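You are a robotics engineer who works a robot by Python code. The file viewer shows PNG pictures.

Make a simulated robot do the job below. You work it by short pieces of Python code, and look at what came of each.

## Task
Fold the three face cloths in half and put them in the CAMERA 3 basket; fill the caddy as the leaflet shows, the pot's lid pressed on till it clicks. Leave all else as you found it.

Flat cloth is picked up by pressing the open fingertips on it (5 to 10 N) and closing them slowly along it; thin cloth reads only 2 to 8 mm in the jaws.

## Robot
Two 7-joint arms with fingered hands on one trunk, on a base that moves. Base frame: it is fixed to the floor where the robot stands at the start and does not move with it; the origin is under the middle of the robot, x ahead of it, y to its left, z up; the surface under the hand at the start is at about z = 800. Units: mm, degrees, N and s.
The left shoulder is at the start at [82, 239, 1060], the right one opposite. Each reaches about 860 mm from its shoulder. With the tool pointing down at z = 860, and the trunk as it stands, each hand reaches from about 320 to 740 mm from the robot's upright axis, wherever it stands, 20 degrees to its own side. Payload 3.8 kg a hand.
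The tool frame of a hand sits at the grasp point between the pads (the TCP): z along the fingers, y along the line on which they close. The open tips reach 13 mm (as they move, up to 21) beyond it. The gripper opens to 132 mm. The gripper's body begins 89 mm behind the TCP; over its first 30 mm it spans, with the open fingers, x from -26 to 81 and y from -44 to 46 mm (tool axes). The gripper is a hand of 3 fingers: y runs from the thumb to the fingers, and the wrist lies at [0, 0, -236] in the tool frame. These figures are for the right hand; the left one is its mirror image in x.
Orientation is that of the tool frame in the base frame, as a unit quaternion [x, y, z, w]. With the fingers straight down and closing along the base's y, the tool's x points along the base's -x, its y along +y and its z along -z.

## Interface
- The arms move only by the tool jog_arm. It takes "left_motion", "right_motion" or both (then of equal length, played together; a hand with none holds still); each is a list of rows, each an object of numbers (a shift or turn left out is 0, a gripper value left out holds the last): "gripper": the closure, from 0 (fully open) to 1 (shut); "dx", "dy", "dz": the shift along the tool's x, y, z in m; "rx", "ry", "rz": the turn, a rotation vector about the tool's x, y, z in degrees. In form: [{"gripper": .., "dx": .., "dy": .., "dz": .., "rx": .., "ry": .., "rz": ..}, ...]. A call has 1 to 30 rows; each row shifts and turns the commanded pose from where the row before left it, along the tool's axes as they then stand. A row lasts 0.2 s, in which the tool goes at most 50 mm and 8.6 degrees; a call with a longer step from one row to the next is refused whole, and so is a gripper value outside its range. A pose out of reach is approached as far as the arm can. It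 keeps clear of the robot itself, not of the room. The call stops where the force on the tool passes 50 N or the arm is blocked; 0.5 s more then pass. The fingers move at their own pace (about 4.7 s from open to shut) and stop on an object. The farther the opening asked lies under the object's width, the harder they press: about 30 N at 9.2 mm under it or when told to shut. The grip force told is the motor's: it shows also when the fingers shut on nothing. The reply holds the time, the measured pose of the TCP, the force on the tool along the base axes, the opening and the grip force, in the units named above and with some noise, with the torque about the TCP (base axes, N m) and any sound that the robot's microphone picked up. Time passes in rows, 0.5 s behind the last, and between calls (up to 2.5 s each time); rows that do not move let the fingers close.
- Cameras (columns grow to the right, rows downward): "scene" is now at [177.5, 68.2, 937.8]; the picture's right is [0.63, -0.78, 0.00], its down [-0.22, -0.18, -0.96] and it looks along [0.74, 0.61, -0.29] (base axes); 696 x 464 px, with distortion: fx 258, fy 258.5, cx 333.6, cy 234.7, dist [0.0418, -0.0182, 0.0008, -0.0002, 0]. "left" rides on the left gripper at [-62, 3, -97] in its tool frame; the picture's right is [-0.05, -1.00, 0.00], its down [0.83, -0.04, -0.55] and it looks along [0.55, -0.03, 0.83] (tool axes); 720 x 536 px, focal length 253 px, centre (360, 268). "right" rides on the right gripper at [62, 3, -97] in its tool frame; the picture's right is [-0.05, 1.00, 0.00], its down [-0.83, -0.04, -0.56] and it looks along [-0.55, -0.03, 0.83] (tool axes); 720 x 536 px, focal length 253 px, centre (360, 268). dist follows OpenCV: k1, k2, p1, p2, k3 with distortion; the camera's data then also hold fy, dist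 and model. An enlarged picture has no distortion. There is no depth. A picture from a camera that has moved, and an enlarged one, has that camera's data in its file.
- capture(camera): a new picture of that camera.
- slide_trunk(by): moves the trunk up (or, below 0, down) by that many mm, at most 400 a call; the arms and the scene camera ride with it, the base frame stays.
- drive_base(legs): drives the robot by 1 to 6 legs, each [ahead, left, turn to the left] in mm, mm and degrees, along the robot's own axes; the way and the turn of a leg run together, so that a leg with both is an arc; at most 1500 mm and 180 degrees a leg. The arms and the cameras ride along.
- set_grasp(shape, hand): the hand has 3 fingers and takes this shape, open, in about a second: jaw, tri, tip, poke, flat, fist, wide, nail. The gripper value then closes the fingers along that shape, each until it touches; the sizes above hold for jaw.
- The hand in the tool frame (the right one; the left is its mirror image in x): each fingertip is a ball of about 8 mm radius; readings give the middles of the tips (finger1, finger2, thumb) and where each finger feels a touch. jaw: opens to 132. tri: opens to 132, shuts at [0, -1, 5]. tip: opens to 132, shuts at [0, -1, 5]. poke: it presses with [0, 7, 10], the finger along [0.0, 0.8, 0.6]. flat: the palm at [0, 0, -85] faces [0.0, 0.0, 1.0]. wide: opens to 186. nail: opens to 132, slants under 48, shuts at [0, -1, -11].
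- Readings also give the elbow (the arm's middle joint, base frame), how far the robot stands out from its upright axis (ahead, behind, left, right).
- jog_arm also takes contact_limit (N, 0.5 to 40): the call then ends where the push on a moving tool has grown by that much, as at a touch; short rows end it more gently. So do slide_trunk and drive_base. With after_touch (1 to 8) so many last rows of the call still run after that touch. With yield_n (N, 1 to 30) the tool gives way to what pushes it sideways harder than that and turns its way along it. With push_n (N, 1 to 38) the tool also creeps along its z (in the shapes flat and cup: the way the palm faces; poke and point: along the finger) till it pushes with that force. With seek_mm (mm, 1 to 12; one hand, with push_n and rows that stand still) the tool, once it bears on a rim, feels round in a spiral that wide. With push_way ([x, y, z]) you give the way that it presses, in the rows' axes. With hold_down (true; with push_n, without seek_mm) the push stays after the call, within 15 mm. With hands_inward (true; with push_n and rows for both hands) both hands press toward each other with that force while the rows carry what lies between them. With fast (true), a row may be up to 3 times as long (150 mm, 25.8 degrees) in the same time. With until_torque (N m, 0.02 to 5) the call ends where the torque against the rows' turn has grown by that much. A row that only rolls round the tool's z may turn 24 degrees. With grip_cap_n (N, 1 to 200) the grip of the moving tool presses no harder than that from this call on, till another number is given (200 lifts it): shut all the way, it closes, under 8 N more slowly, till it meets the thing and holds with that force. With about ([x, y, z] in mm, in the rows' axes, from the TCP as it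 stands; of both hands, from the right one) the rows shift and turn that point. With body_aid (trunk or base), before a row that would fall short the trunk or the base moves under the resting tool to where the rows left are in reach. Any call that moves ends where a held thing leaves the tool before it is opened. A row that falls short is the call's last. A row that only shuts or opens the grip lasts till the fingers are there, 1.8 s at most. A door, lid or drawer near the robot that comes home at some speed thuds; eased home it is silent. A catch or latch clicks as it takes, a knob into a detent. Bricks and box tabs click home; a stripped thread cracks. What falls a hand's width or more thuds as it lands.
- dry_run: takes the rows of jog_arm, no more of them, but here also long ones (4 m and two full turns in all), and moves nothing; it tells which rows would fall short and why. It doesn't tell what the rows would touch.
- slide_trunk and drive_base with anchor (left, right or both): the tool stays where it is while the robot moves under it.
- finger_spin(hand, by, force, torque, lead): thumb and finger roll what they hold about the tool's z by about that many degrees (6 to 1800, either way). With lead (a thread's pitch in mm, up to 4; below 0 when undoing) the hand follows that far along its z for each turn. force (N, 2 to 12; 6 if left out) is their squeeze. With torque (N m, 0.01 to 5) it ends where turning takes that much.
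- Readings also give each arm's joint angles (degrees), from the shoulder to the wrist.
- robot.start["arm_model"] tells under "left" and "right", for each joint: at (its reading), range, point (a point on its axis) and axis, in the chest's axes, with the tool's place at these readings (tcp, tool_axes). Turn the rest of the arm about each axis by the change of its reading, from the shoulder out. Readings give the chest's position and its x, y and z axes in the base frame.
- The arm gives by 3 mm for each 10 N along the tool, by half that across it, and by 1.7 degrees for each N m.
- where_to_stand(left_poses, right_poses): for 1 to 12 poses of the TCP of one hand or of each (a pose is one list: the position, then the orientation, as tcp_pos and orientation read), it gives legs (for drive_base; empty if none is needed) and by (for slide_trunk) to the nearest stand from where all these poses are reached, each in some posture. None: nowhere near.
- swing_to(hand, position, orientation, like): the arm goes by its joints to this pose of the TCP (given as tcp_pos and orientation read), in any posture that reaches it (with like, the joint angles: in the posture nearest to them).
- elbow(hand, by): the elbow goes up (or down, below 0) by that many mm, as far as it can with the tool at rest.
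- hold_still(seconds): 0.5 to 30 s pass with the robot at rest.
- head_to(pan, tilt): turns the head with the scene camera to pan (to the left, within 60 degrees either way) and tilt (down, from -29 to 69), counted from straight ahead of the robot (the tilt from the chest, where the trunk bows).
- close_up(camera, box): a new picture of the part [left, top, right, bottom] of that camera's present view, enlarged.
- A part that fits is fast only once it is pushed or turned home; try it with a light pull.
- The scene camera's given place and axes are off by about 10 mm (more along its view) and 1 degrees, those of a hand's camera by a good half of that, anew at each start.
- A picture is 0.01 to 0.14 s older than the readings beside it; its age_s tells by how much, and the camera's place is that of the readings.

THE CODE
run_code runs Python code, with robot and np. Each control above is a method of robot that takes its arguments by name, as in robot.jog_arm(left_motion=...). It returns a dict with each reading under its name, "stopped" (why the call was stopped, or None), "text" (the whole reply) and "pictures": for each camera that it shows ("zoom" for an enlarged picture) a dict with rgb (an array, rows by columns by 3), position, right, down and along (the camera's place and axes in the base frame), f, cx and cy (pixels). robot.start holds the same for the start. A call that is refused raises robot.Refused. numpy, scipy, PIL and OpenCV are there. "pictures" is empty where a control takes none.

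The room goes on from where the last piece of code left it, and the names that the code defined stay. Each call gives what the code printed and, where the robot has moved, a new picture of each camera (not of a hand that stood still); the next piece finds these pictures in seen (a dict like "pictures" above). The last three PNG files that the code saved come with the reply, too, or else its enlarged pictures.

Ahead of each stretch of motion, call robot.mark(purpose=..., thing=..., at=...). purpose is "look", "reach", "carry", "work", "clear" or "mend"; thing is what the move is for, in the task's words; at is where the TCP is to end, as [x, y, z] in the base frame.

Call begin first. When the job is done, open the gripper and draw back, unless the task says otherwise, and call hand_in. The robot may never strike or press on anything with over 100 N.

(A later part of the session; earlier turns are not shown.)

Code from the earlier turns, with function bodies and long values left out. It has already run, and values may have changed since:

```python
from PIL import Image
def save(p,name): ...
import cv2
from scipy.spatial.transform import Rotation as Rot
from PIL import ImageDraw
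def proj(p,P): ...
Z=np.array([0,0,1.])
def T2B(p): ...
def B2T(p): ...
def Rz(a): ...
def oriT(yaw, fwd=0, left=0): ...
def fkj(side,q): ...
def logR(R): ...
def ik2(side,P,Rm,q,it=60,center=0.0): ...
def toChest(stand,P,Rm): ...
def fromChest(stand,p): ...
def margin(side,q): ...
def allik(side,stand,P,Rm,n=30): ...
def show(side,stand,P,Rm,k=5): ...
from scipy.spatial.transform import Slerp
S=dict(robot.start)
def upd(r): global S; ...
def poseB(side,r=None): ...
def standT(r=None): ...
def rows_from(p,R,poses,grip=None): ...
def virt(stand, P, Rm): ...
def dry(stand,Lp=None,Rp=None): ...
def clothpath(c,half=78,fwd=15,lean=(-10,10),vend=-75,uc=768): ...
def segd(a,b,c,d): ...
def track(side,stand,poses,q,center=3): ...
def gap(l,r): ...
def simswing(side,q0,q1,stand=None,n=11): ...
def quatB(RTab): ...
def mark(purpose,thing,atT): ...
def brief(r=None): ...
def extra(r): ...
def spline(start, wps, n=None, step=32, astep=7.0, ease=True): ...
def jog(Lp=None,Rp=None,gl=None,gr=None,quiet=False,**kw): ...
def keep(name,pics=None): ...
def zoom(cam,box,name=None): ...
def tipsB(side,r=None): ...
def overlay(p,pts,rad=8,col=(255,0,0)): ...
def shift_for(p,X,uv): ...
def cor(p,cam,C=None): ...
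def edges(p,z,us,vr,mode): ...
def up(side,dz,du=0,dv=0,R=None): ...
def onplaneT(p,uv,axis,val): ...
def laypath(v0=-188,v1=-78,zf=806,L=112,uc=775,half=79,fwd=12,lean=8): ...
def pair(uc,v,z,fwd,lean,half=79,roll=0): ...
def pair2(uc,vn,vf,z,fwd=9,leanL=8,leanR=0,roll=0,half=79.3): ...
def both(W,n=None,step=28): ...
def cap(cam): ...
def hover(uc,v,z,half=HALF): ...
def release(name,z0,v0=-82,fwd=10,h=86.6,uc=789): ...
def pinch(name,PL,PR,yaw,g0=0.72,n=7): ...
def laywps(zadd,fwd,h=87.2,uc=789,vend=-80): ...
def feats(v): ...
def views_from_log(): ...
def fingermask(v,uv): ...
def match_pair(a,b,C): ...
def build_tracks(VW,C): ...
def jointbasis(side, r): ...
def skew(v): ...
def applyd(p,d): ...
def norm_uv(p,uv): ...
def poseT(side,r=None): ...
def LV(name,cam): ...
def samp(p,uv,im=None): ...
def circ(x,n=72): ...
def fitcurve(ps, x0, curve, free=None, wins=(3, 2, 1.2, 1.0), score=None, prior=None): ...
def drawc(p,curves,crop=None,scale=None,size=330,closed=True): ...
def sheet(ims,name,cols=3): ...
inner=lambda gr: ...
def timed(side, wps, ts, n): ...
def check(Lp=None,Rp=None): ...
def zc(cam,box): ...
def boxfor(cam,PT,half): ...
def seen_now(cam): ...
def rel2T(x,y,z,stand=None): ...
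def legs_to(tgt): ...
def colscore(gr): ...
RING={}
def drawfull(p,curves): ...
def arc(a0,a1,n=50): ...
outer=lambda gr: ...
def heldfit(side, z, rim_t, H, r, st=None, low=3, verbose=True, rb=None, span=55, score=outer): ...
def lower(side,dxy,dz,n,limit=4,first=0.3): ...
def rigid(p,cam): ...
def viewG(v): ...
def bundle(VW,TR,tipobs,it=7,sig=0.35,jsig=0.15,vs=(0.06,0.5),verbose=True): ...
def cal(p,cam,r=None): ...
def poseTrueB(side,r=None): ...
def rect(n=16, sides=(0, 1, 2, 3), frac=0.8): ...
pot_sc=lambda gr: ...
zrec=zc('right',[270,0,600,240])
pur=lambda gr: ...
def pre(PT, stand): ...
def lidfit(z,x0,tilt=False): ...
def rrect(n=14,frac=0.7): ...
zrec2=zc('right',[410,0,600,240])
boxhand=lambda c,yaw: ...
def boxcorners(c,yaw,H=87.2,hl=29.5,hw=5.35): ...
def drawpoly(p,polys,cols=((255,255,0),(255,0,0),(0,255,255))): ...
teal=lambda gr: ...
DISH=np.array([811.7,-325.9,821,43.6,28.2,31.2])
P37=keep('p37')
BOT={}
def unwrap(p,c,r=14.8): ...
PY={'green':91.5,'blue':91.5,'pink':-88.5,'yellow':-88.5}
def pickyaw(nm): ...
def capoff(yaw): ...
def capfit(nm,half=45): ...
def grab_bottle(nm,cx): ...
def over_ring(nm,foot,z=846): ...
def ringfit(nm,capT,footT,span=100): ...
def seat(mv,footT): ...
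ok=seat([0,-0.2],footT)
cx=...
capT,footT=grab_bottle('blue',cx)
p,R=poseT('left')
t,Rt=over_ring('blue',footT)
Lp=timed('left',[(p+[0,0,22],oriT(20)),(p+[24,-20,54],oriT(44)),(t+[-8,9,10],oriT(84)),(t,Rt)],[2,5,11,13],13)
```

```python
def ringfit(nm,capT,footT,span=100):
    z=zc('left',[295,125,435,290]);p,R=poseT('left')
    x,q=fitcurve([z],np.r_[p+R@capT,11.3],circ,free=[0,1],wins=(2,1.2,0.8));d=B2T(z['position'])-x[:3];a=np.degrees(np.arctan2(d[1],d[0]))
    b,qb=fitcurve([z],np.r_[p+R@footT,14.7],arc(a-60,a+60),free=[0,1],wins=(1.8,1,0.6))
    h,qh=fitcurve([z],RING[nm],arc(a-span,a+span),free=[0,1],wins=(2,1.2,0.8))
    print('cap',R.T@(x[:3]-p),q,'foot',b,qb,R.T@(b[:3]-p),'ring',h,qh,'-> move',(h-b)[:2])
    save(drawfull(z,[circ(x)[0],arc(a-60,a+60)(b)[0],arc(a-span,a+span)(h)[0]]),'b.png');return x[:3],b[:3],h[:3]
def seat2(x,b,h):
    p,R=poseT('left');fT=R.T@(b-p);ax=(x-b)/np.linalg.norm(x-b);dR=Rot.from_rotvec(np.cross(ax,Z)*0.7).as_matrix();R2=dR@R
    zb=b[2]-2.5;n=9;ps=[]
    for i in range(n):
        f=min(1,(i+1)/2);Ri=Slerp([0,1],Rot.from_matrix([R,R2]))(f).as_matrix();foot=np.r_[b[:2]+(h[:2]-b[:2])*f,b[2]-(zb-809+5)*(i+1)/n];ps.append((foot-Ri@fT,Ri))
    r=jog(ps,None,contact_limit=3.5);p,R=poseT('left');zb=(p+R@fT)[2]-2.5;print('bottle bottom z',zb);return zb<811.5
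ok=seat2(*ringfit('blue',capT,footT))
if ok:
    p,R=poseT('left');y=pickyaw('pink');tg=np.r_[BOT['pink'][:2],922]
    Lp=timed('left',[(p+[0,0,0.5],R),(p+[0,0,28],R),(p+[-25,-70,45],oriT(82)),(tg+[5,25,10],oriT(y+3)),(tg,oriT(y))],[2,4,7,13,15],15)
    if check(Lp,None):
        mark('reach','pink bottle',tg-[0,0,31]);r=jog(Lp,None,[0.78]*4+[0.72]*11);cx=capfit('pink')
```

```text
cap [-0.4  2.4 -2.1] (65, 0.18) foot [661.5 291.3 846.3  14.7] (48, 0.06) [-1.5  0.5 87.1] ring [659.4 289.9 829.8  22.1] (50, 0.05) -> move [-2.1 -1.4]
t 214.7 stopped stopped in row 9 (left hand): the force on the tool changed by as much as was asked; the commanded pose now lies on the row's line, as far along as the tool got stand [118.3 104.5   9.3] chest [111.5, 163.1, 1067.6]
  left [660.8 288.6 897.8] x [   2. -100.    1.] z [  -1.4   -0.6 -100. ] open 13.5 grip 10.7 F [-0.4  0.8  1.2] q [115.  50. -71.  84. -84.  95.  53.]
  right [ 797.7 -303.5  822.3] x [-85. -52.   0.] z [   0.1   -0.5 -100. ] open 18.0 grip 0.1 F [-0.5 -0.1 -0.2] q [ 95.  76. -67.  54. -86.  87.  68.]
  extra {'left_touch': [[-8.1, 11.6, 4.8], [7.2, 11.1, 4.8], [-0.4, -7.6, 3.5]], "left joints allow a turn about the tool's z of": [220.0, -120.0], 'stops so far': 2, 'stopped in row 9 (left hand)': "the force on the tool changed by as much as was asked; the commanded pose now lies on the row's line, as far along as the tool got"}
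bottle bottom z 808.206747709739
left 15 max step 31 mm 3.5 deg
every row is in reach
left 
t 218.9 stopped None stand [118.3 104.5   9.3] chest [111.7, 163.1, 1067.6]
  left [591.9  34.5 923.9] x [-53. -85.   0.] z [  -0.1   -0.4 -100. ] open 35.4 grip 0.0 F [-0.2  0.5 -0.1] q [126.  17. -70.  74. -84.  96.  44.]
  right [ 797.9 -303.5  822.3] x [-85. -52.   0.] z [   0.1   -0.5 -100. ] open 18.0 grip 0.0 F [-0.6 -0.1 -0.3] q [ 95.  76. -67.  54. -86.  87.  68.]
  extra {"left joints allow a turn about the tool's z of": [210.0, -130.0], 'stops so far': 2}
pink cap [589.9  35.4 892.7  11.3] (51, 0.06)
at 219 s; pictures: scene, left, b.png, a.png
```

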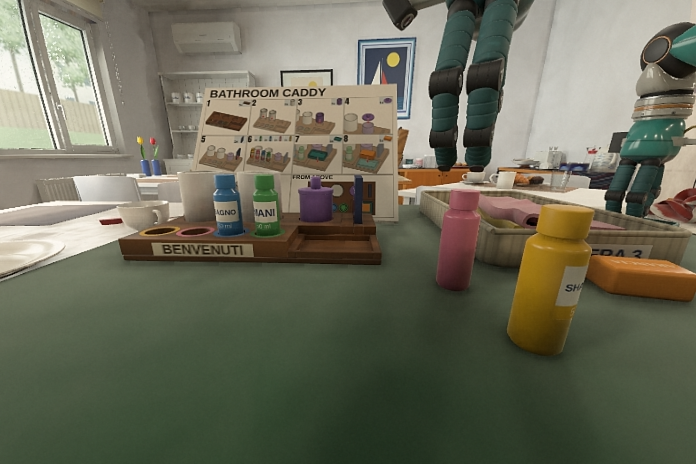

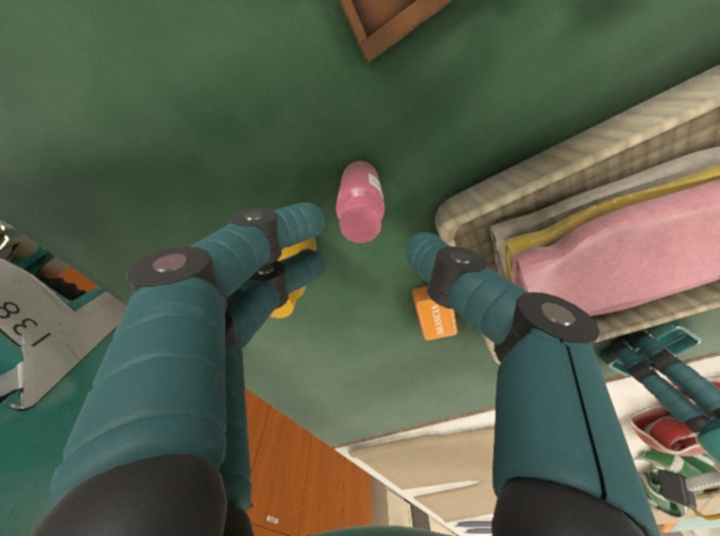

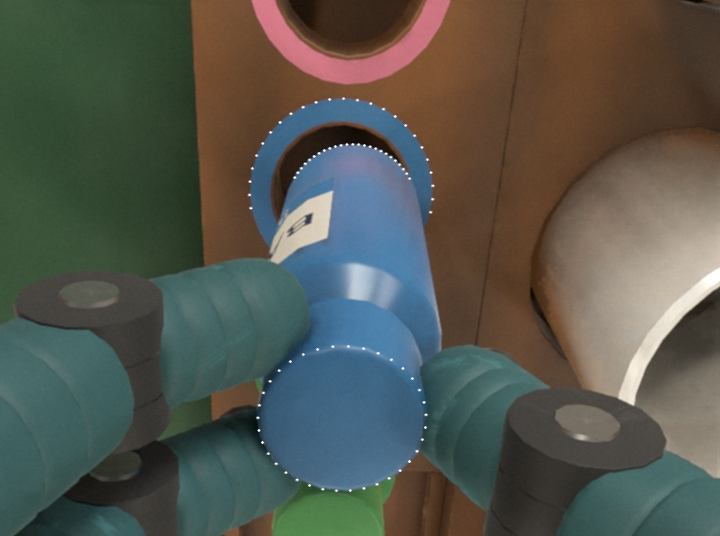

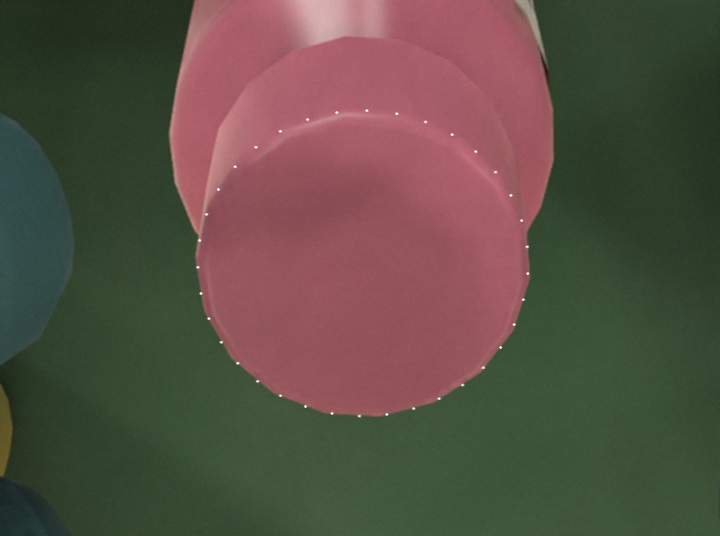

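```python
capT,footT=grab_bottle('pink',cx)
p,R=poseT('left');t,Rt=over_ring('pink',footT)
Lp=timed('left',[(p+[0,3,22],oriT(52)),(p+[2,70,50],oriT(21)),([598,265,945],oriT(-33)),([626,329,943],oriT(-64)),(t,Rt)],[2,6,13,17,21],21)
if S['left_grip_force']>7 and check(Lp,None):
    mark('carry','pink bottle',t-[0,0,35]);r=jog(Lp,None);fitp=ringfit('pink',capT,footT)
```

```text
extra {"left joints allow a turn about the tool's z of": [210.0, -130.0], 'stops so far': 2}
t 221.5 stopped None stand [118.3 104.5   9.3] chest [111.7, 163.2, 1067.6]
  left [590.2  34.6 890.6] x [-53. -85.   0.] z [  -0.1   -0.4 -100. ] open 13.8 grip 8.7 F [-0.1  0.3 -0.1] q [124.  17. -72.  76. -86.  93.  45.]
  right [ 797.9 -303.4  822.3] x [-85. -52.   0.] z [   0.1   -0.5 -100. ] open 18.0 grip 0.0 F [-0.5  0.1 -0.2] q [ 95.  76. -67.  54. -86.  87.  68.]
[[-6.6, 11.9, 5.0], [7.8, 11.1, 4.3], [0.5, -8.5, 4.5]]
cap [588.3  36.2 892.7  11.3] (64, 0.1) [-0.4  2.4 -2.1] foot [590.4  35.5 803.5  14.7] (50, 0.07) [-1.2  0.3 87.1]
left 21 max step 25 mm 7.8 deg
every row is in reach
left 
t 226.1 stopped None stand [118.3 104.5   9.3] chest [111.5, 163.4, 1069.0]
  left [658.  337.  933.7] x [ -2. 100.   0.] z [  -0.     0.1 -100. ] open 13.2 grip 12.4 F [-0.2  0.3 -0.9] q [ 113.   55.  -64.   86.  -86.  101. -131.]
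  right [ 798.  -303.5  822.3] x [-85. -52.   0.] z [   0.1   -0.5 -100. ] open 18.0 grip 0.1 F [-0.4  0.1 -0.5] q [ 95.  76. -67.  54. -86.  86.  68.]
  extra {'left_touch': [[-7.6, 11.6, 4.6], [6.4, 10.6, 5.0], [0.2, -9.4, 4.5]], "left joints allow a turn about the tool's z of": [40.0, -300.0], 'stops so far': 2}
cap [-0.7  2.3 -2.1] (57, 0.1) foot [658.4 335.5 846.6  14.7] (50, 0.09) [-1.6  0.4 87.1] ring [657.4 335.7 829.8  22.1] (50, 0.1) -> move [-1.1  0.2]
at 226 s; pictures: scene, left, a.png, b.png
```

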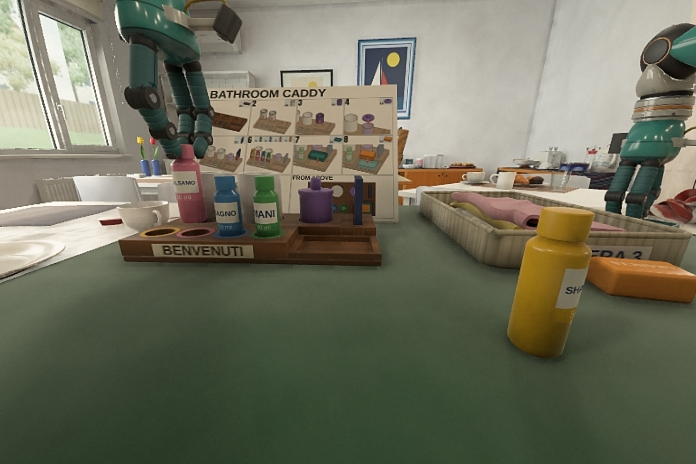

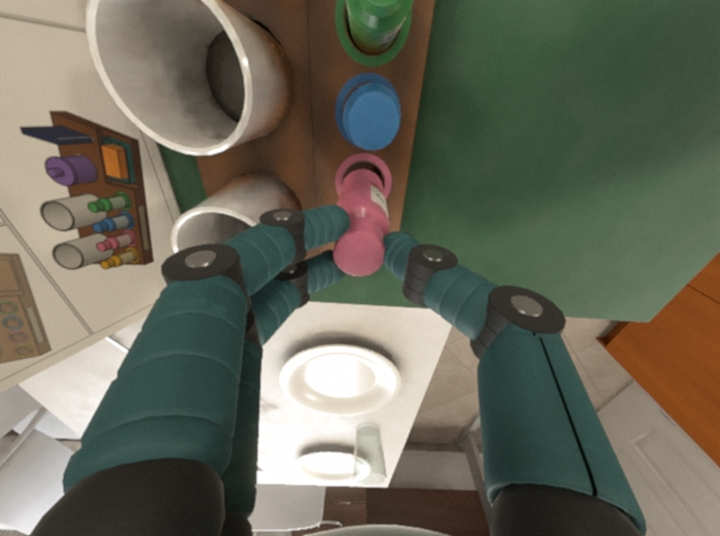

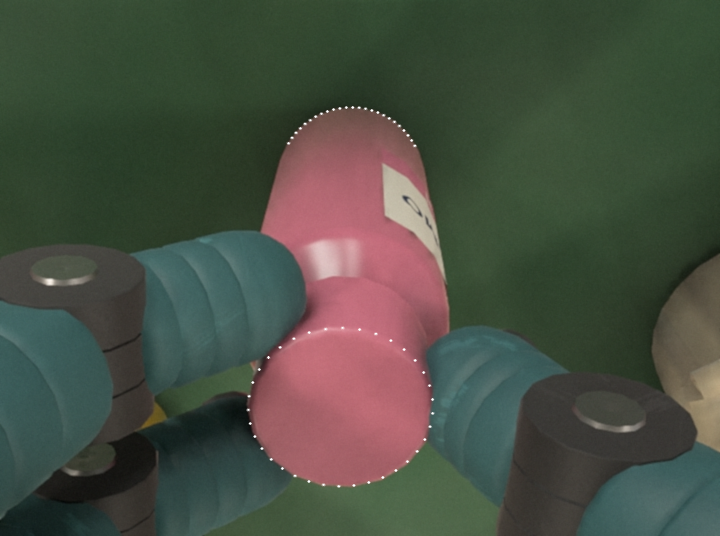

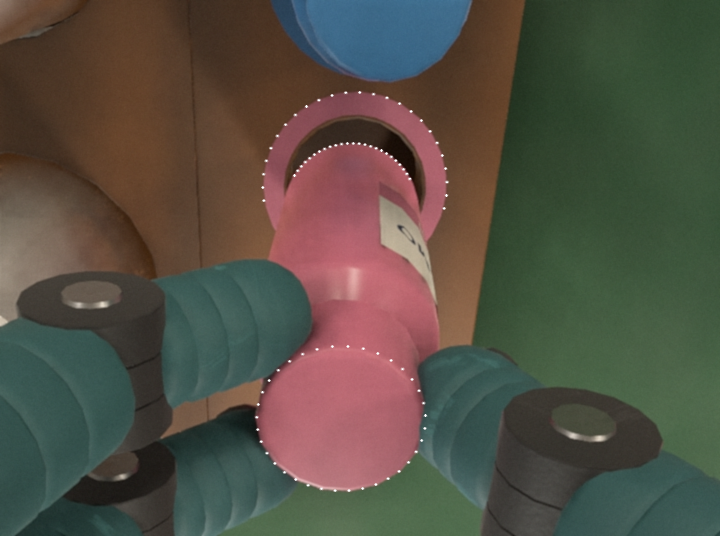

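```python
ok=seat2(*fitp)
if ok:
    p,R=poseT('left');y=pickyaw('yellow');tg=np.r_[BOT['yellow'][:2],922]
    Lp=timed('left',[(p+[0,0,0.5],R),(p+[0,0,28],R),(p+[-40,-70,45],oriT(-76)),(tg+[9,28,10],oriT(y-5)),(tg,oriT(y))],[2,4,7,14,16],16)
    if check(Lp,None):
        mark('reach','yellow bottle',tg-[0,0,31]);r=jog(Lp,None,[0.78]*4+[0.72]*12);cx=capfit('yellow')
```

```text
t 228.5 stopped stopped in row 9 (left hand): the force on the tool changed by as much as was asked; the commanded pose now lies on the row's line, as far along as the tool got stand [118.3 104.5   9.3] chest [111.3, 163.3, 1069.0]
  left [654.8 336.8 898.2] x [ -2. 100.   1.] z [   1.2    1.2 -100. ] open 13.2 grip 12.4 F [-0.1  0.4  0.8] q [ 109.   55.  -65.   89.  -88.   98. -130.]
  right [ 797.7 -303.5  822.2] x [-85. -52.   0.] z [   0.1   -0.5 -100. ] open 18.0 grip 0.0 F [-0.6 -0.1 -0.2] q [ 95.  76. -67.  54. -86.  86.  68.]
  extra {'left_touch': [[-7.1, 11.5, 4.4], [7.6, 11.3, 5.0], [-0.2, -9.9, 3.7]], "left joints allow a turn about the tool's z of": [40.0, -300.0], 'stops so far': 2, 'stopped in row 9 (left hand)': "the force on the tool changed by as much as was asked; the commanded pose now lies on the row's line, as far along as the tool got"}
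bottle bottom z 808.6141286282708
left 16 max step 41 mm 5.9 deg
every row is in reach
left 
t 233.0 stopped None stand [118.3 104.5   9.3] chest [110.6, 162.9, 1072.8]
  left [511.9  10.5 923.3] x [-86.  50.  -0.] z [   0.6    0.1 -100. ] open 36.9 grip 0.1 F [-0.2  0.4 -0.1] q [126.  16. -69.  88. -83.  95. -29.]
  right [ 797.9 -303.5  822.4] x [-85. -52.   0.] z [   0.1   -0.5 -100. ] open 18.0 grip 0.2 F [-0.4 -0.1 -0.5] q [ 94.  75. -67.  53. -86.  86.  68.]
  extra {"left joints allow a turn about the tool's z of": [140.0, -230.0], 'stops so far': 2}
yellow cap [510.8   8.8 892.8  11.3] (47, 0.04)
at 233 s; pictures: scene, left, a.png
```

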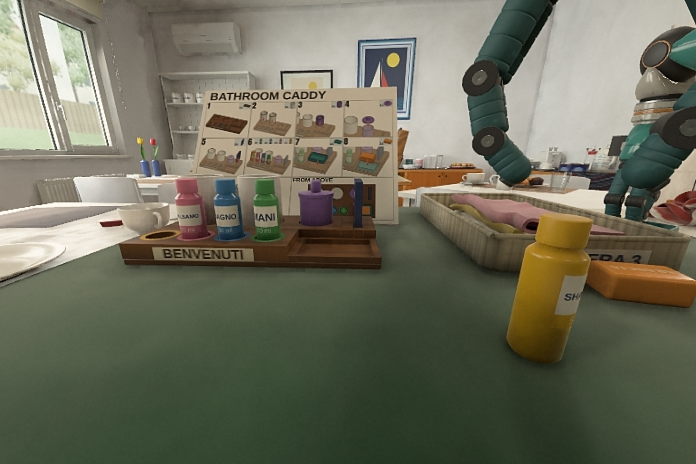

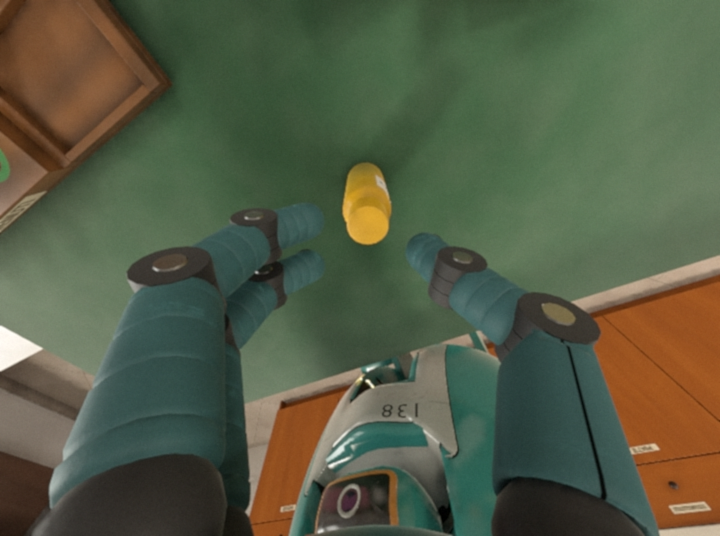

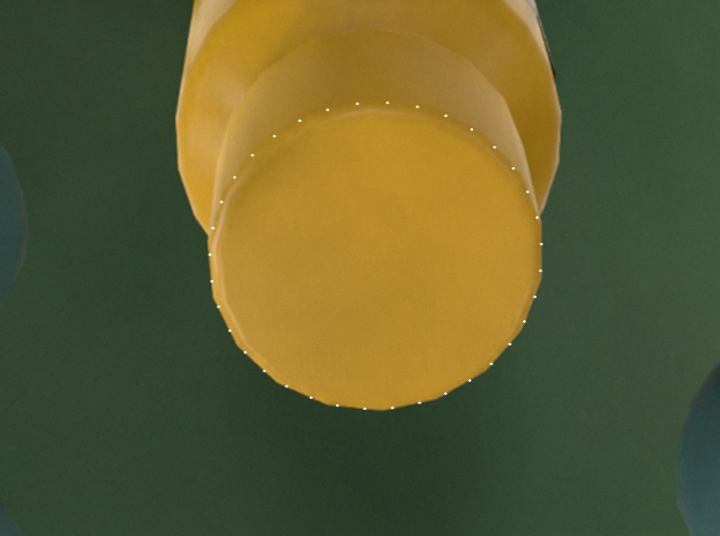

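```python
capT,footT=grab_bottle('yellow',cx)
p,R=poseT('left');t,Rt=over_ring('yellow',footT)
Lp=timed('left',[(p+[1,4,22],oriT(-32)),(p+[18,90,50],oriT(-44)),([585,305,945],oriT(-68)),([626,375,943],oriT(-80)),(t,Rt)],[2,6,12,15,18],18)
if S['left_grip_force']>7 and check(Lp,None):
    mark('carry','yellow bottle',t-[0,0,35]);r=jog(Lp,None);fity=ringfit('yellow',capT,footT)
```

```text
extra {"left joints allow a turn about the tool's z of": [140.0, -200.0], 'stops so far': 2}
t 235.8 stopped None stand [118.3 104.5   9.3] chest [110.6, 162.9, 1072.8]
  left [510.6   7.4 890.7] x [-87.  50.  -0.] z [   0.4    0.1 -100. ] open 16.5 grip 11.9 F [ 0.1  0.3 -0.2] q [124.  14. -72.  89. -86.  93. -28.]
  right [ 797.9 -303.5  822.4] x [-85. -52.   0.] z [   0.1   -0.5 -100. ] open 18.0 grip 0.0 F [-0.4 -0.  -0.5] q [ 94.  75. -67.  53. -86.  86.  68.]
[[-6.6, 10.2, 4.4], [7.6, 11.5, 5.1], [0.2, -9.1, 2.8]]
cap [511.2  10.2 892.8  11.3] (58, 0.13) [ 0.9  2.8 -2.2] foot [509.8   7.3 803.5  14.7] (50, 0.07) [ 0.9 -0.8 87.2]
left 18 max step 40 mm 4.0 deg
every row is in reach
left 
t 239.9 stopped None stand [118.3 104.5   9.3] chest [110.7, 162.9, 1072.8]
  left [657.1 382.1 930. ] x [ -2. 100.  -0.] z [  -0.9   -0.5 -100. ] open 15.9 grip 12.2 F [-0.2  0.3 -0.5] q [ 108.   59.  -60.   85.  -87.  102. -137.]
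  right [ 797.9 -303.5  822.4] x [-85. -52.   0.] z [   0.1   -0.5 -100. ] open 18.0 grip 0.0 F [-0.5 -0.  -0.3] q [ 94.  75. -67.  53. -86.  86.  68.]
  extra {'left_touch': [[-6.7, 10.0, 5.0], [7.8, 11.5, 3.7], [0.5, -8.9, 4.3]], "left joints allow a turn about the tool's z of": [30.0, -310.0], 'stops so far': 2}
cap [ 0.6  2.3 -2.1] (57, 0.17) foot [656.4 383.3 842.9  14.7] (50, 0.09) [ 1.6  0.1 87.2] ring [656.1 382.7 829.8  22.1] (50, 0.1) -> move [-0.3 -0.6]
at 240 s; pictures: scene, left, a.png, b.png
```

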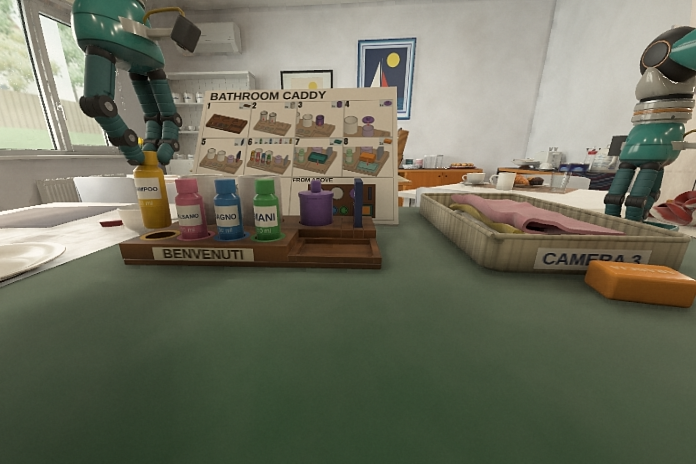

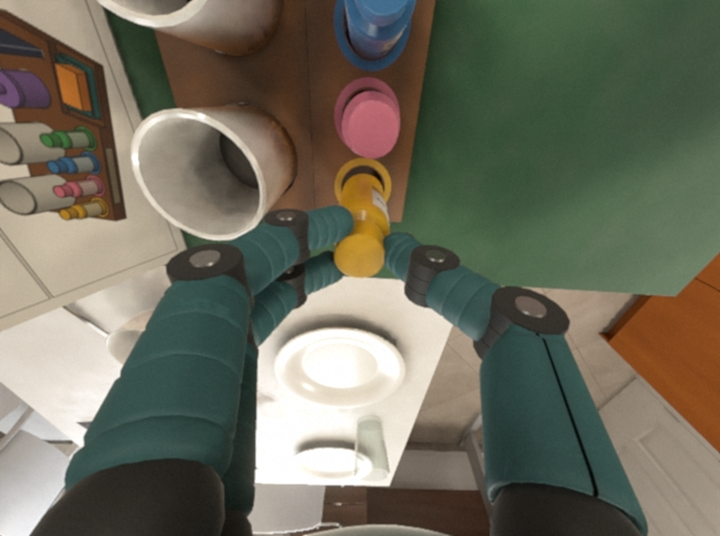

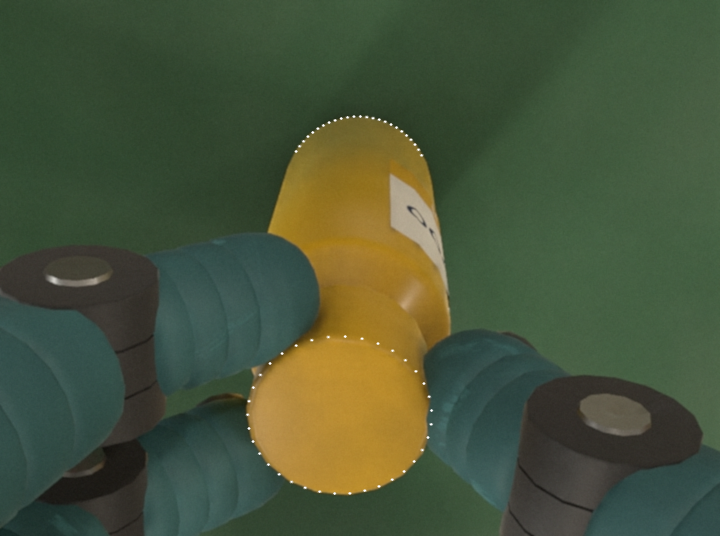

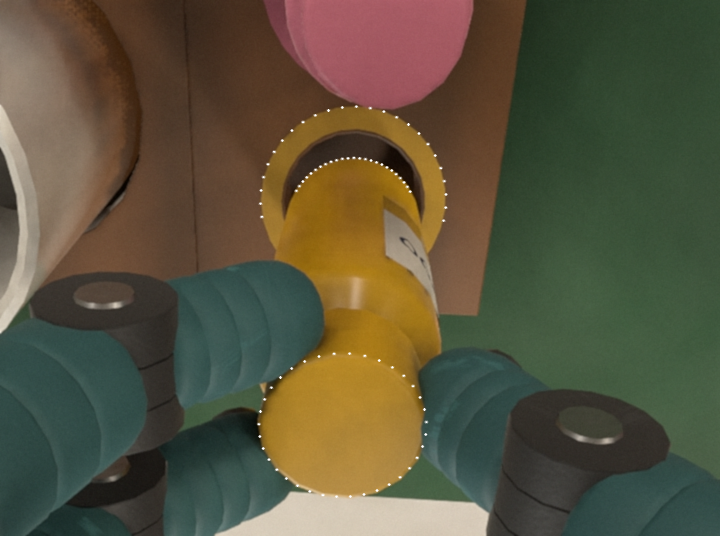

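```python
ok=seat2(*fity)
zd0=zc('right',[185,135,425,340]);save(zd0,'a.png')
im0=cap('right')['rgb'].astype(int);print('change since the hand came down',np.abs(cv2.blur(im0[140:330,200:370].astype(np.float32),(5,5))-cv2.blur(P37['right']['rgb'][140:330,200:370].astype(np.float32),(5,5))).mean())
if ok:
    mark('reach','soap dish',poseT('right')[0])
    r=upd(robot.jog_arm(left_motion=[{'gripper':0.76}],right_motion=[{'gripper':1.0}],grip_cap_n=14));brief();extra(r);print(r['right_fingertips'])
    zd1=zc('right',[185,135,425,340]);save(zd1,'b.png')
```

```text
t 242.4 stopped stopped in row 9 (left hand): the force on the tool changed by as much as was asked; the commanded pose now lies on the row's line, as far along as the tool got stand [118.3 104.5   9.3] chest [110.5, 162.8, 1072.8]
  left [654.1 381.1 898. ] x [ -2. 100.  -1.] z [   1.9   -0.5 -100. ] open 16.2 grip 12.2 F [-0.4  0.7  1.1] q [ 104.   60.  -60.   89.  -90.   98. -135.]
  right [ 797.7 -303.5  822.3] x [-86. -52.   0.] z [   0.1   -0.5 -100. ] open 18.0 grip 0.1 F [-0.7 -0.1 -0.3] q [ 94.  75. -67.  53. -86.  86.  68.]
  extra {'left_touch': [[-6.5, 9.4, 4.7], [8.1, 11.5, 3.8], [0.1, -8.9, 3.9]], "left joints allow a turn about the tool's z of": [30.0, -300.0], 'stops so far': 2, 'stopped in row 9 (left hand)': "the force on the tool changed by as much as was asked; the commanded pose now lies on the row's line, as far along as the tool got"}
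bottle bottom z 808.3666316470226
change since the hand came down 1.194329
t 243.9 stopped None stand [118.3 104.5   9.3] chest [110.7, 162.9, 1072.8]
  left [654.3 381.  897.6] x [ -2. 100.  -1.] z [   1.9   -0.5 -100. ] open 33.0 grip 0.0 F [-0.1  0.5  0.2] q [ 104.   60.  -60.   89.  -90.   98. -135.]
  right [ 797.9 -303.5  822.1] x [-86. -52.   0.] z [   0.1   -0.5 -100. ] open 0.6 grip 13.8 F [-0.5 -0.  -0.5] q [ 94.  75. -67.  53. -86.  86.  68.]
  extra {'left_mean force': [-0.5, 0.47, 0.67], 'right_mean force': [-0.64, -0.22, -0.25], 'right_touch': [[12.1, 2.1, 4.7], [-11.0, 1.7, 4.5], [0.1, -1.8, 3.3]], "left joints allow a turn about the tool's z of": [30.0, -300.0], "right joints allow a turn about the tool's z of": [100.0, -240.0], 'stops so far': 2}
[[12.1, 7.9, 5.5], [-12.3, 7.4, 4.9], [-0.1, -8.6, 4.0]]
at 244 s; pictures: scene, right, left, a.png, b.png
```

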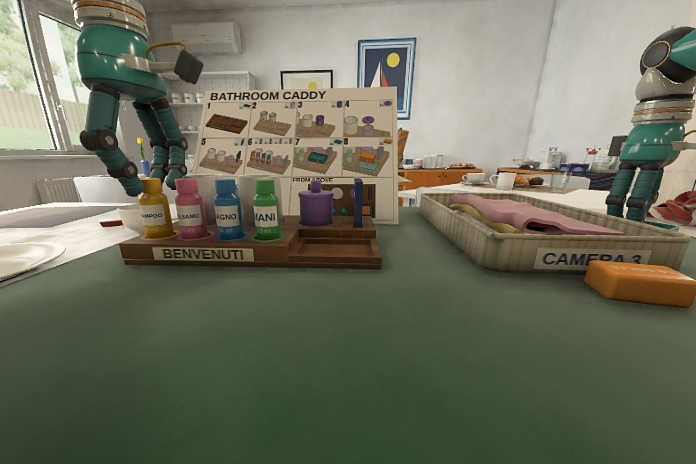

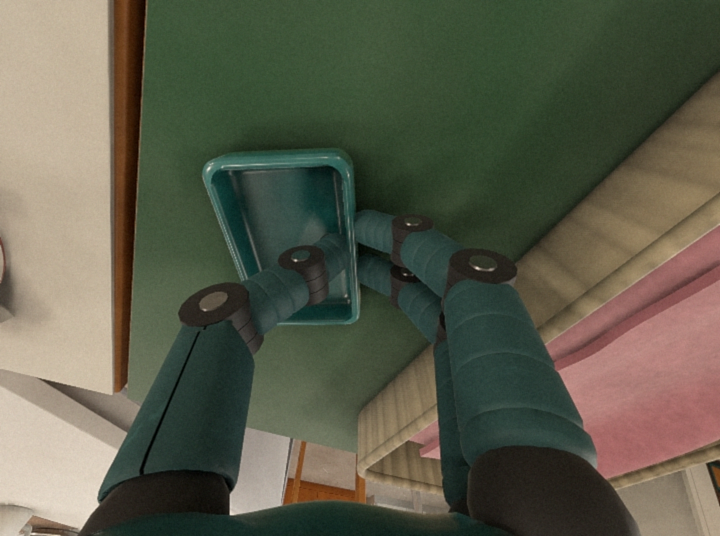

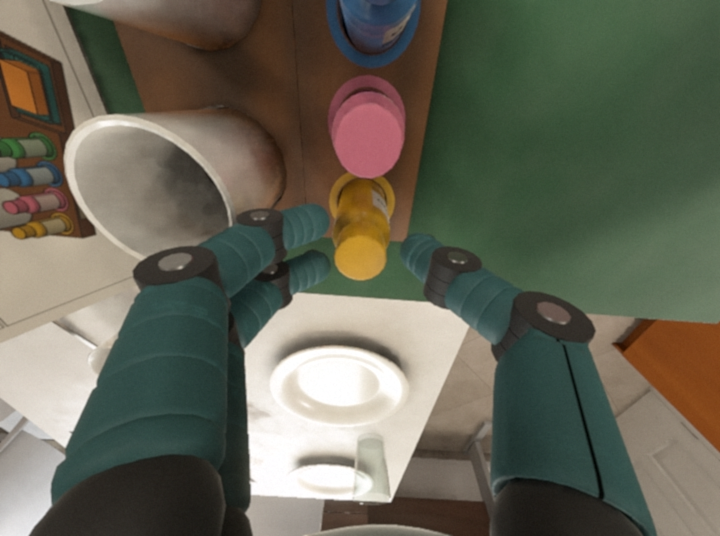

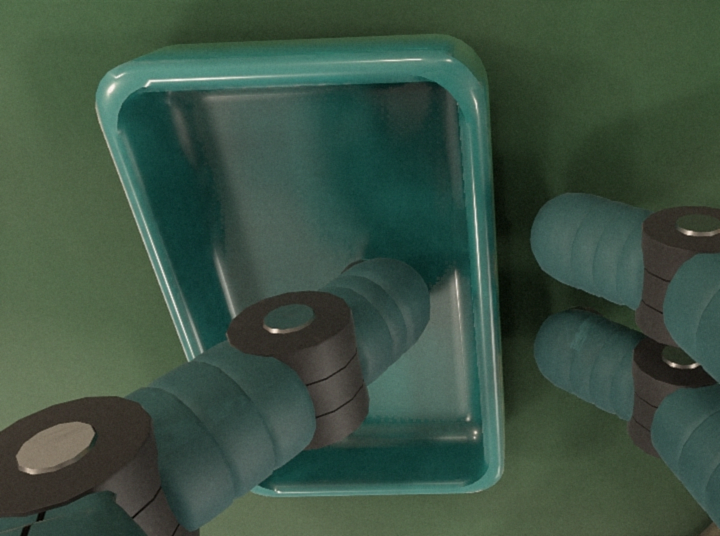

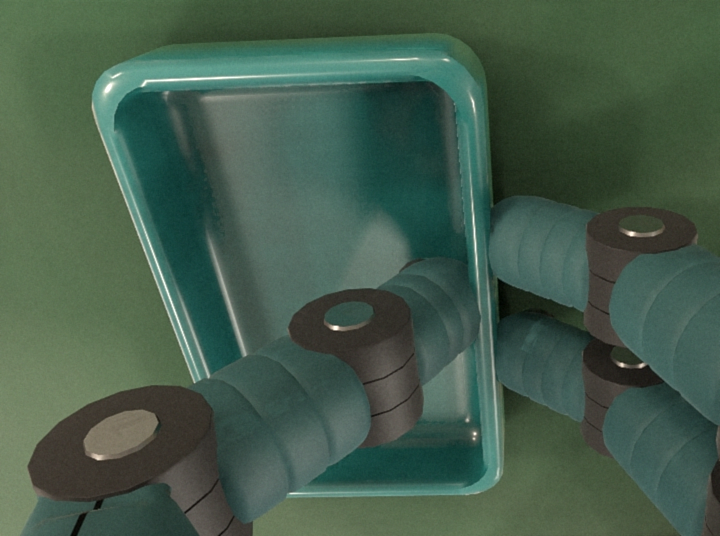

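```python
def orthoF(p,org,Rf,xr,yr,s=6,grid=10):
    # view of the plane z=0 of a frame (table coordinates); x up, y left
    W=int((yr[1]-yr[0])*s);H=int((xr[1]-xr[0])*s);yy,xx=np.meshgrid(yr[1]-np.arange(W)/s,xr[1]-np.arange(H)/s)
    P_=np.c_[xx.ravel(),yy.ravel(),0*xx.ravel()]@Rf.T+org
    im=np.clip(samp(p,proj(p,T2B(P_)).reshape(H,W,2)),0,255).astype(np.uint8);I=Image.fromarray(im);D=ImageDraw.Draw(I,'RGBA')
    for x in range(int(np.ceil(xr[0]/grid))*grid,int(xr[1]),grid): r_=(xr[1]-x)*s;D.line([(0,r_),(W,r_)],fill=(255,255,255,50));D.text((2,r_-10),str(x),fill=(255,255,0))
    for y in range(int(np.ceil(yr[0]/grid))*grid,int(yr[1]),grid): c_=(yr[1]-y)*s;D.line([(c_,0),(c_,H)],fill=(255,255,255,50));D.text((c_+2,2),str(y),fill=(255,255,0))
    return np.array(I)
p,R=poseT('right');c0=np.r_[DISH[:2],819.7]
save(orthoF(zd1,c0,Rz(31.2),(-56,56),(-40,40),7),'a.png')
DT=R.T@(c0-p);DR=R.T@Rz(31.2);print(DT)
def dishhand(c,yaw): Rh=Rz(yaw)@DR.T;return (np.array(c,float)-Rh@DT,Rh)
REC=np.array([665.3,155.3])
pl,Rl=poseT('left')
Rp=timed('right',[(p+[0,0,25],R),dishhand([790,-290,895],38),dishhand([715,-80,905],64),dishhand([660,95,880],86),dishhand([663,150,866],91),dishhand([REC[0],REC[1],858],91.5)],[3,7,13,18,21,23],23)
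Lp=timed('left',[(pl+[0,0,30],Rl),(pl+[-35,12,70],oriT(-80)),([500,420,1000],oriT(-20))],[2,5,15],23)
if check(Lp,Rp):
    mark('carry','soap dish',dishhand([REC[0],REC[1],828],91.5)[0]);r=jog(Lp,Rp,[None]*3+[0.0]*20,None)
    zd2=zc('right',[185,105,425,340]);save(zd2,'b.png');zsd=zc('scene',[285,190,405,280]);save(zsd,'c.png')
```

```text
[ -0.2 -26.3   2.5]
left 23 max step 21 mm 6.0 deg
right 23 max step 43 mm 4.4 deg
every row is in reach
left 
t 248.8 stopped None stand [118.3 104.5   9.3] chest [110.7, 163.0, 1072.9]
  left [499.7 420.5 999.4] x [-94.  34.  -0.] z [   0.2   -0.3 -100. ] open 131.1 grip 0.0 F [-0.3  0.4 -0.3] q [113.  86. -57. 118. -68. 102. -57.]
  right [640.4 155.8 862.9] x [   2. -100.   -0.] z [   1.5    0.2 -100. ] open 0.6 grip 13.9 F [-0.5 -0.  -0.9] q [110.  42. -69.  92. -91.  94.  82.]
  extra {'right_touch': [[12.1, 1.6, 4.0], [-12.5, 2.2, 5.4], [0.5, -2.5, 3.8]], "left joints allow a turn about the tool's z of": [120.0, -230.0], "right joints allow a turn about the tool's z of": [90.0, -250.0], 'stops so far': 2}
at 249 s; pictures: scene, right, left, a.png, b.png, c.png
```

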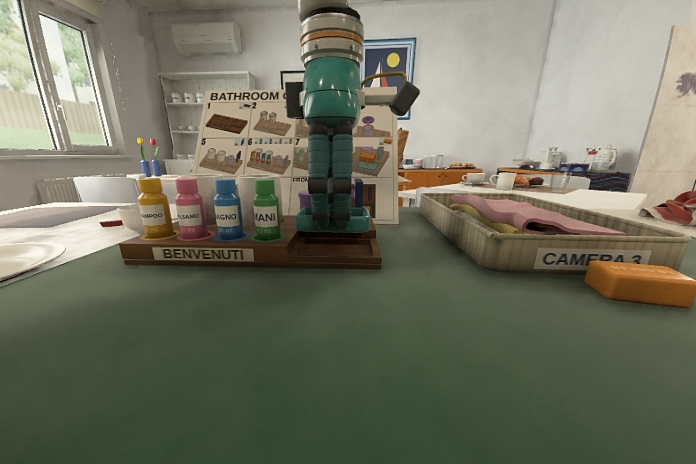

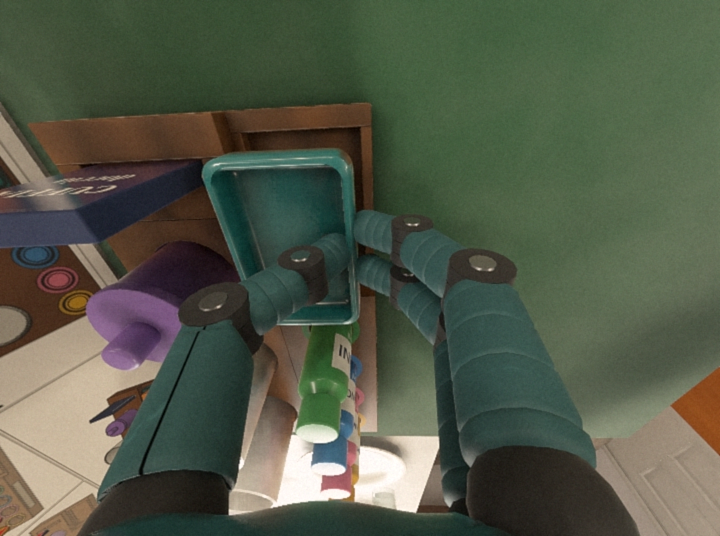

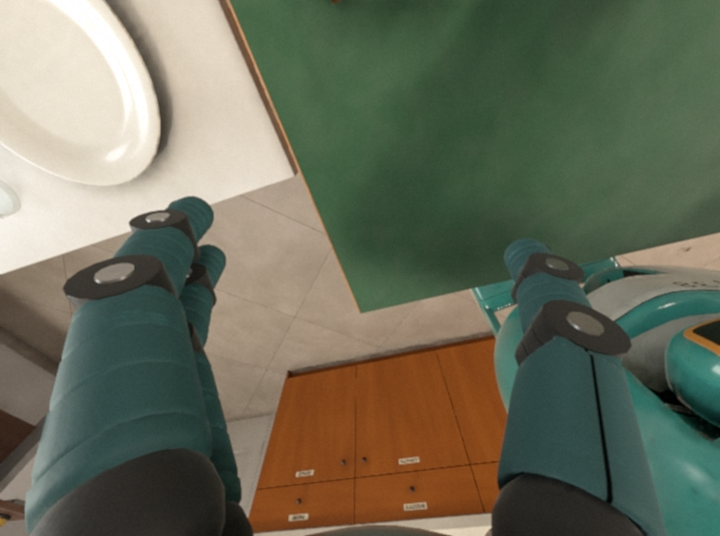

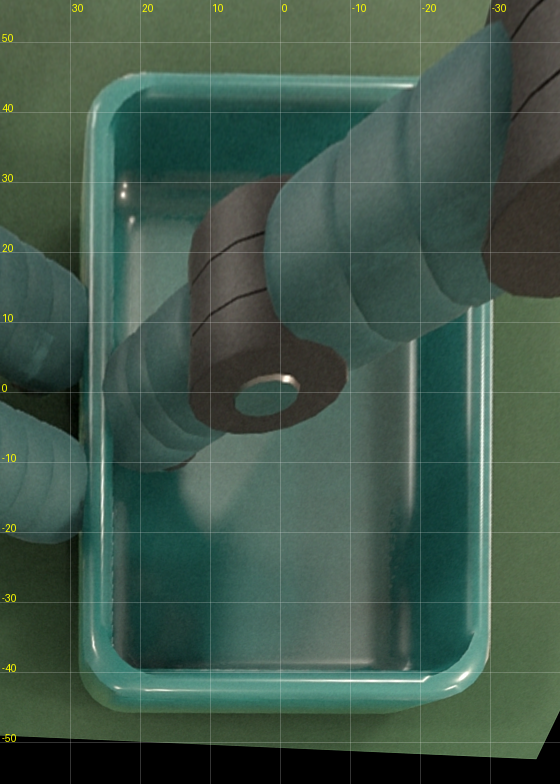

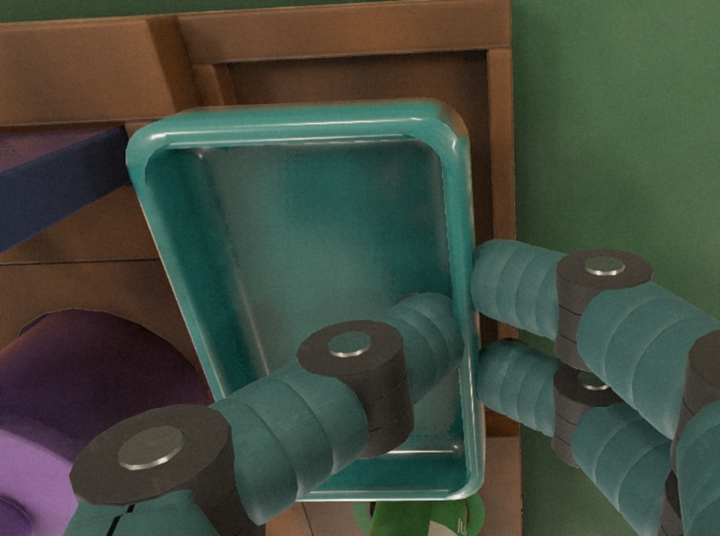

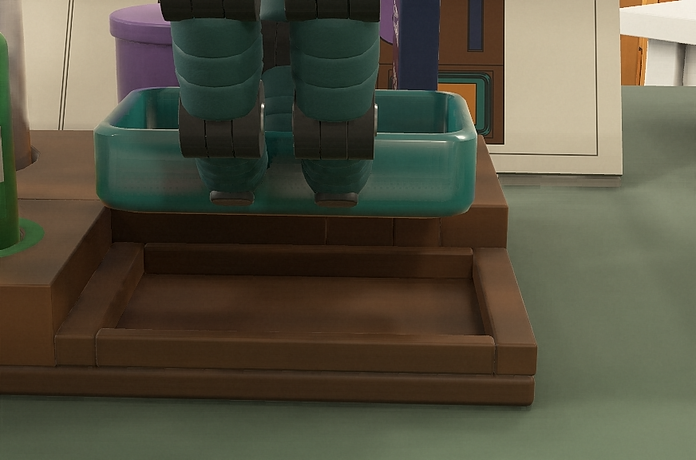

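```python
P38=keep('p38')
p,R=poseT('right');cD=p+R@DT;RD=R@DR;print('dish frame',cD,(RD[:,2]*100),np.degrees(np.arctan2(RD[1,0],RD[0,0])))
zd3=zc('right',[185,85,425,340])
A=orthoF(zd3,cD,RD,(-56,56),(-40,40),6.5);B=orthoF(zd3,np.r_[REC,816.5],Rz(91.5),(-62,50),(-40,40),6.5)
sheet([A,B],'a.png',2)
rec2,q=fitcurve([zrec2,zrec,LV('p26','right')],[665.3,155.3,816.5,45.3,30.5,91.5],rect(sides=(0,1,2),frac=0.7),free=[0,1,3],wins=(1.5,1));print(rec2,q)
def sc_pts(uvs,u): return onplaneT(zsd,uvs,0,u)
print('recess front corners',sc_pts([(99,329),(494,337)],635));print('dish sides',sc_pts([(95,170),(476,170)],cD[0]-24))
```

```text
dish frame [666.7 156.6 860.8] [ -1.   -0.3 100. ] 91.37453257543217
[664.9 155.  816.5  45.7  30.5  91.5] (137, 0.2)
recess front corners [[635.  199.6 818.3]
 [635.  108.  819.1]]
dish sides [[642.7 200.7 854.7]
 [642.7 113.1 856.3]]
at 249 s; pictures: a.png
```

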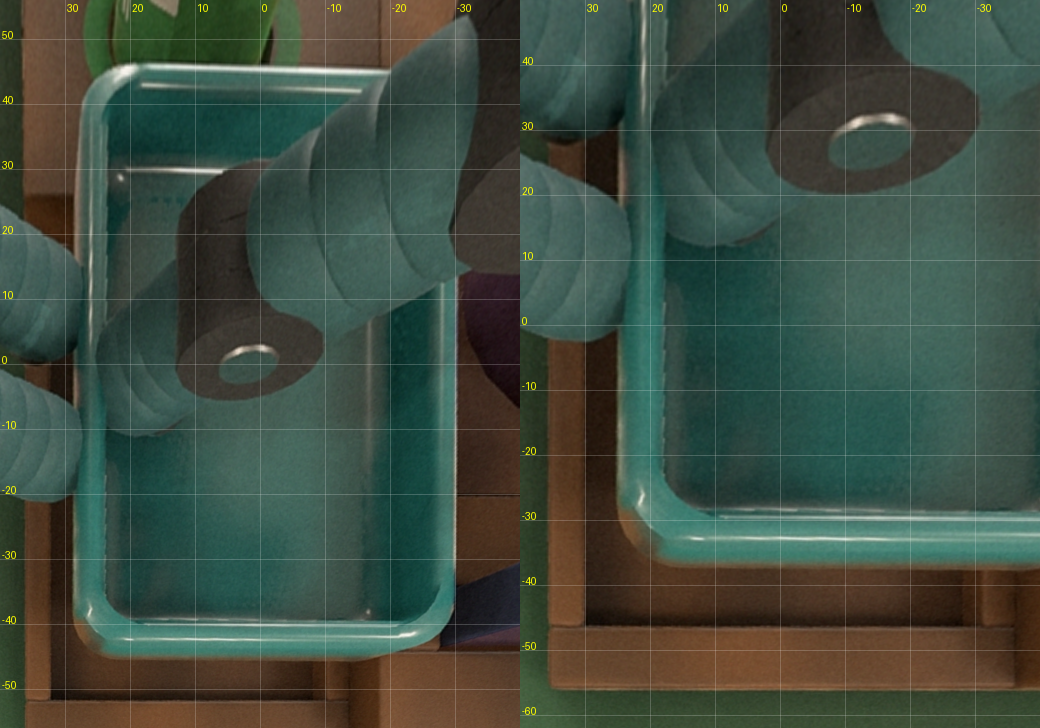

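```python
n=9;ps=[];p,R=poseT('right');cD=p+R@DT
for i in range(n):
    f=min(1,(i+1)/2);c=cD+np.array([-1.6*f,-2.8*f,-37.5*(i+1)/n]);Ri=Slerp([0,1],Rot.from_matrix([R,Rz(91.5)@DR.T]))(f).as_matrix();ps.append((c-Ri@DT,Ri))
r=jog(None,ps,contact_limit=3)
p,R=poseT('right');print('dish bottom z',(p+R@DT)[2]-18.7,(p+R@DT))
zoom('scene',[285,190,405,280],'a.png');zoom('right',[185,105,425,340],'b.png')
```

```text
t 251.2 stopped stopped in row 9 (right hand): the force on the tool changed by as much as was asked; the commanded pose now lies on the row's line, as far along as the tool got stand [118.3 104.5   9.3] chest [110.6, 162.9, 1072.9]
  left [499.5 420.5 999.4] x [-94.  34.  -0.] z [   0.2   -0.3 -100. ] open 131.1 grip 0.0 F [-0.2  0.4 -0.1] q [113.  86. -57. 118. -68. 102. -57.]
  right [638.9 153.1 832. ] x [   3. -100.   -0.] z [   0.5    0.2 -100. ] open 0.9 grip 13.9 F [-0.8 -0.  -0.1] q [108.  42. -70.  92. -93.  91.  81.]
  extra {'right_touch': [[10.8, 3.0, 5.1], [-12.1, 3.4, 5.9], [0.1, -2.8, 4.0]], "right joints allow a turn about the tool's z of": [90.0, -250.0], 'stops so far': 2, 'stopped in row 9 (right hand)': "the force on the tool changed by as much as was asked; the commanded pose now lies on the row's line, as far along as the tool got"}
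dish bottom z 810.9628397688396 [665.2 154.2 829.7]
at 251 s; pictures: scene, right, a.png, b.png
```

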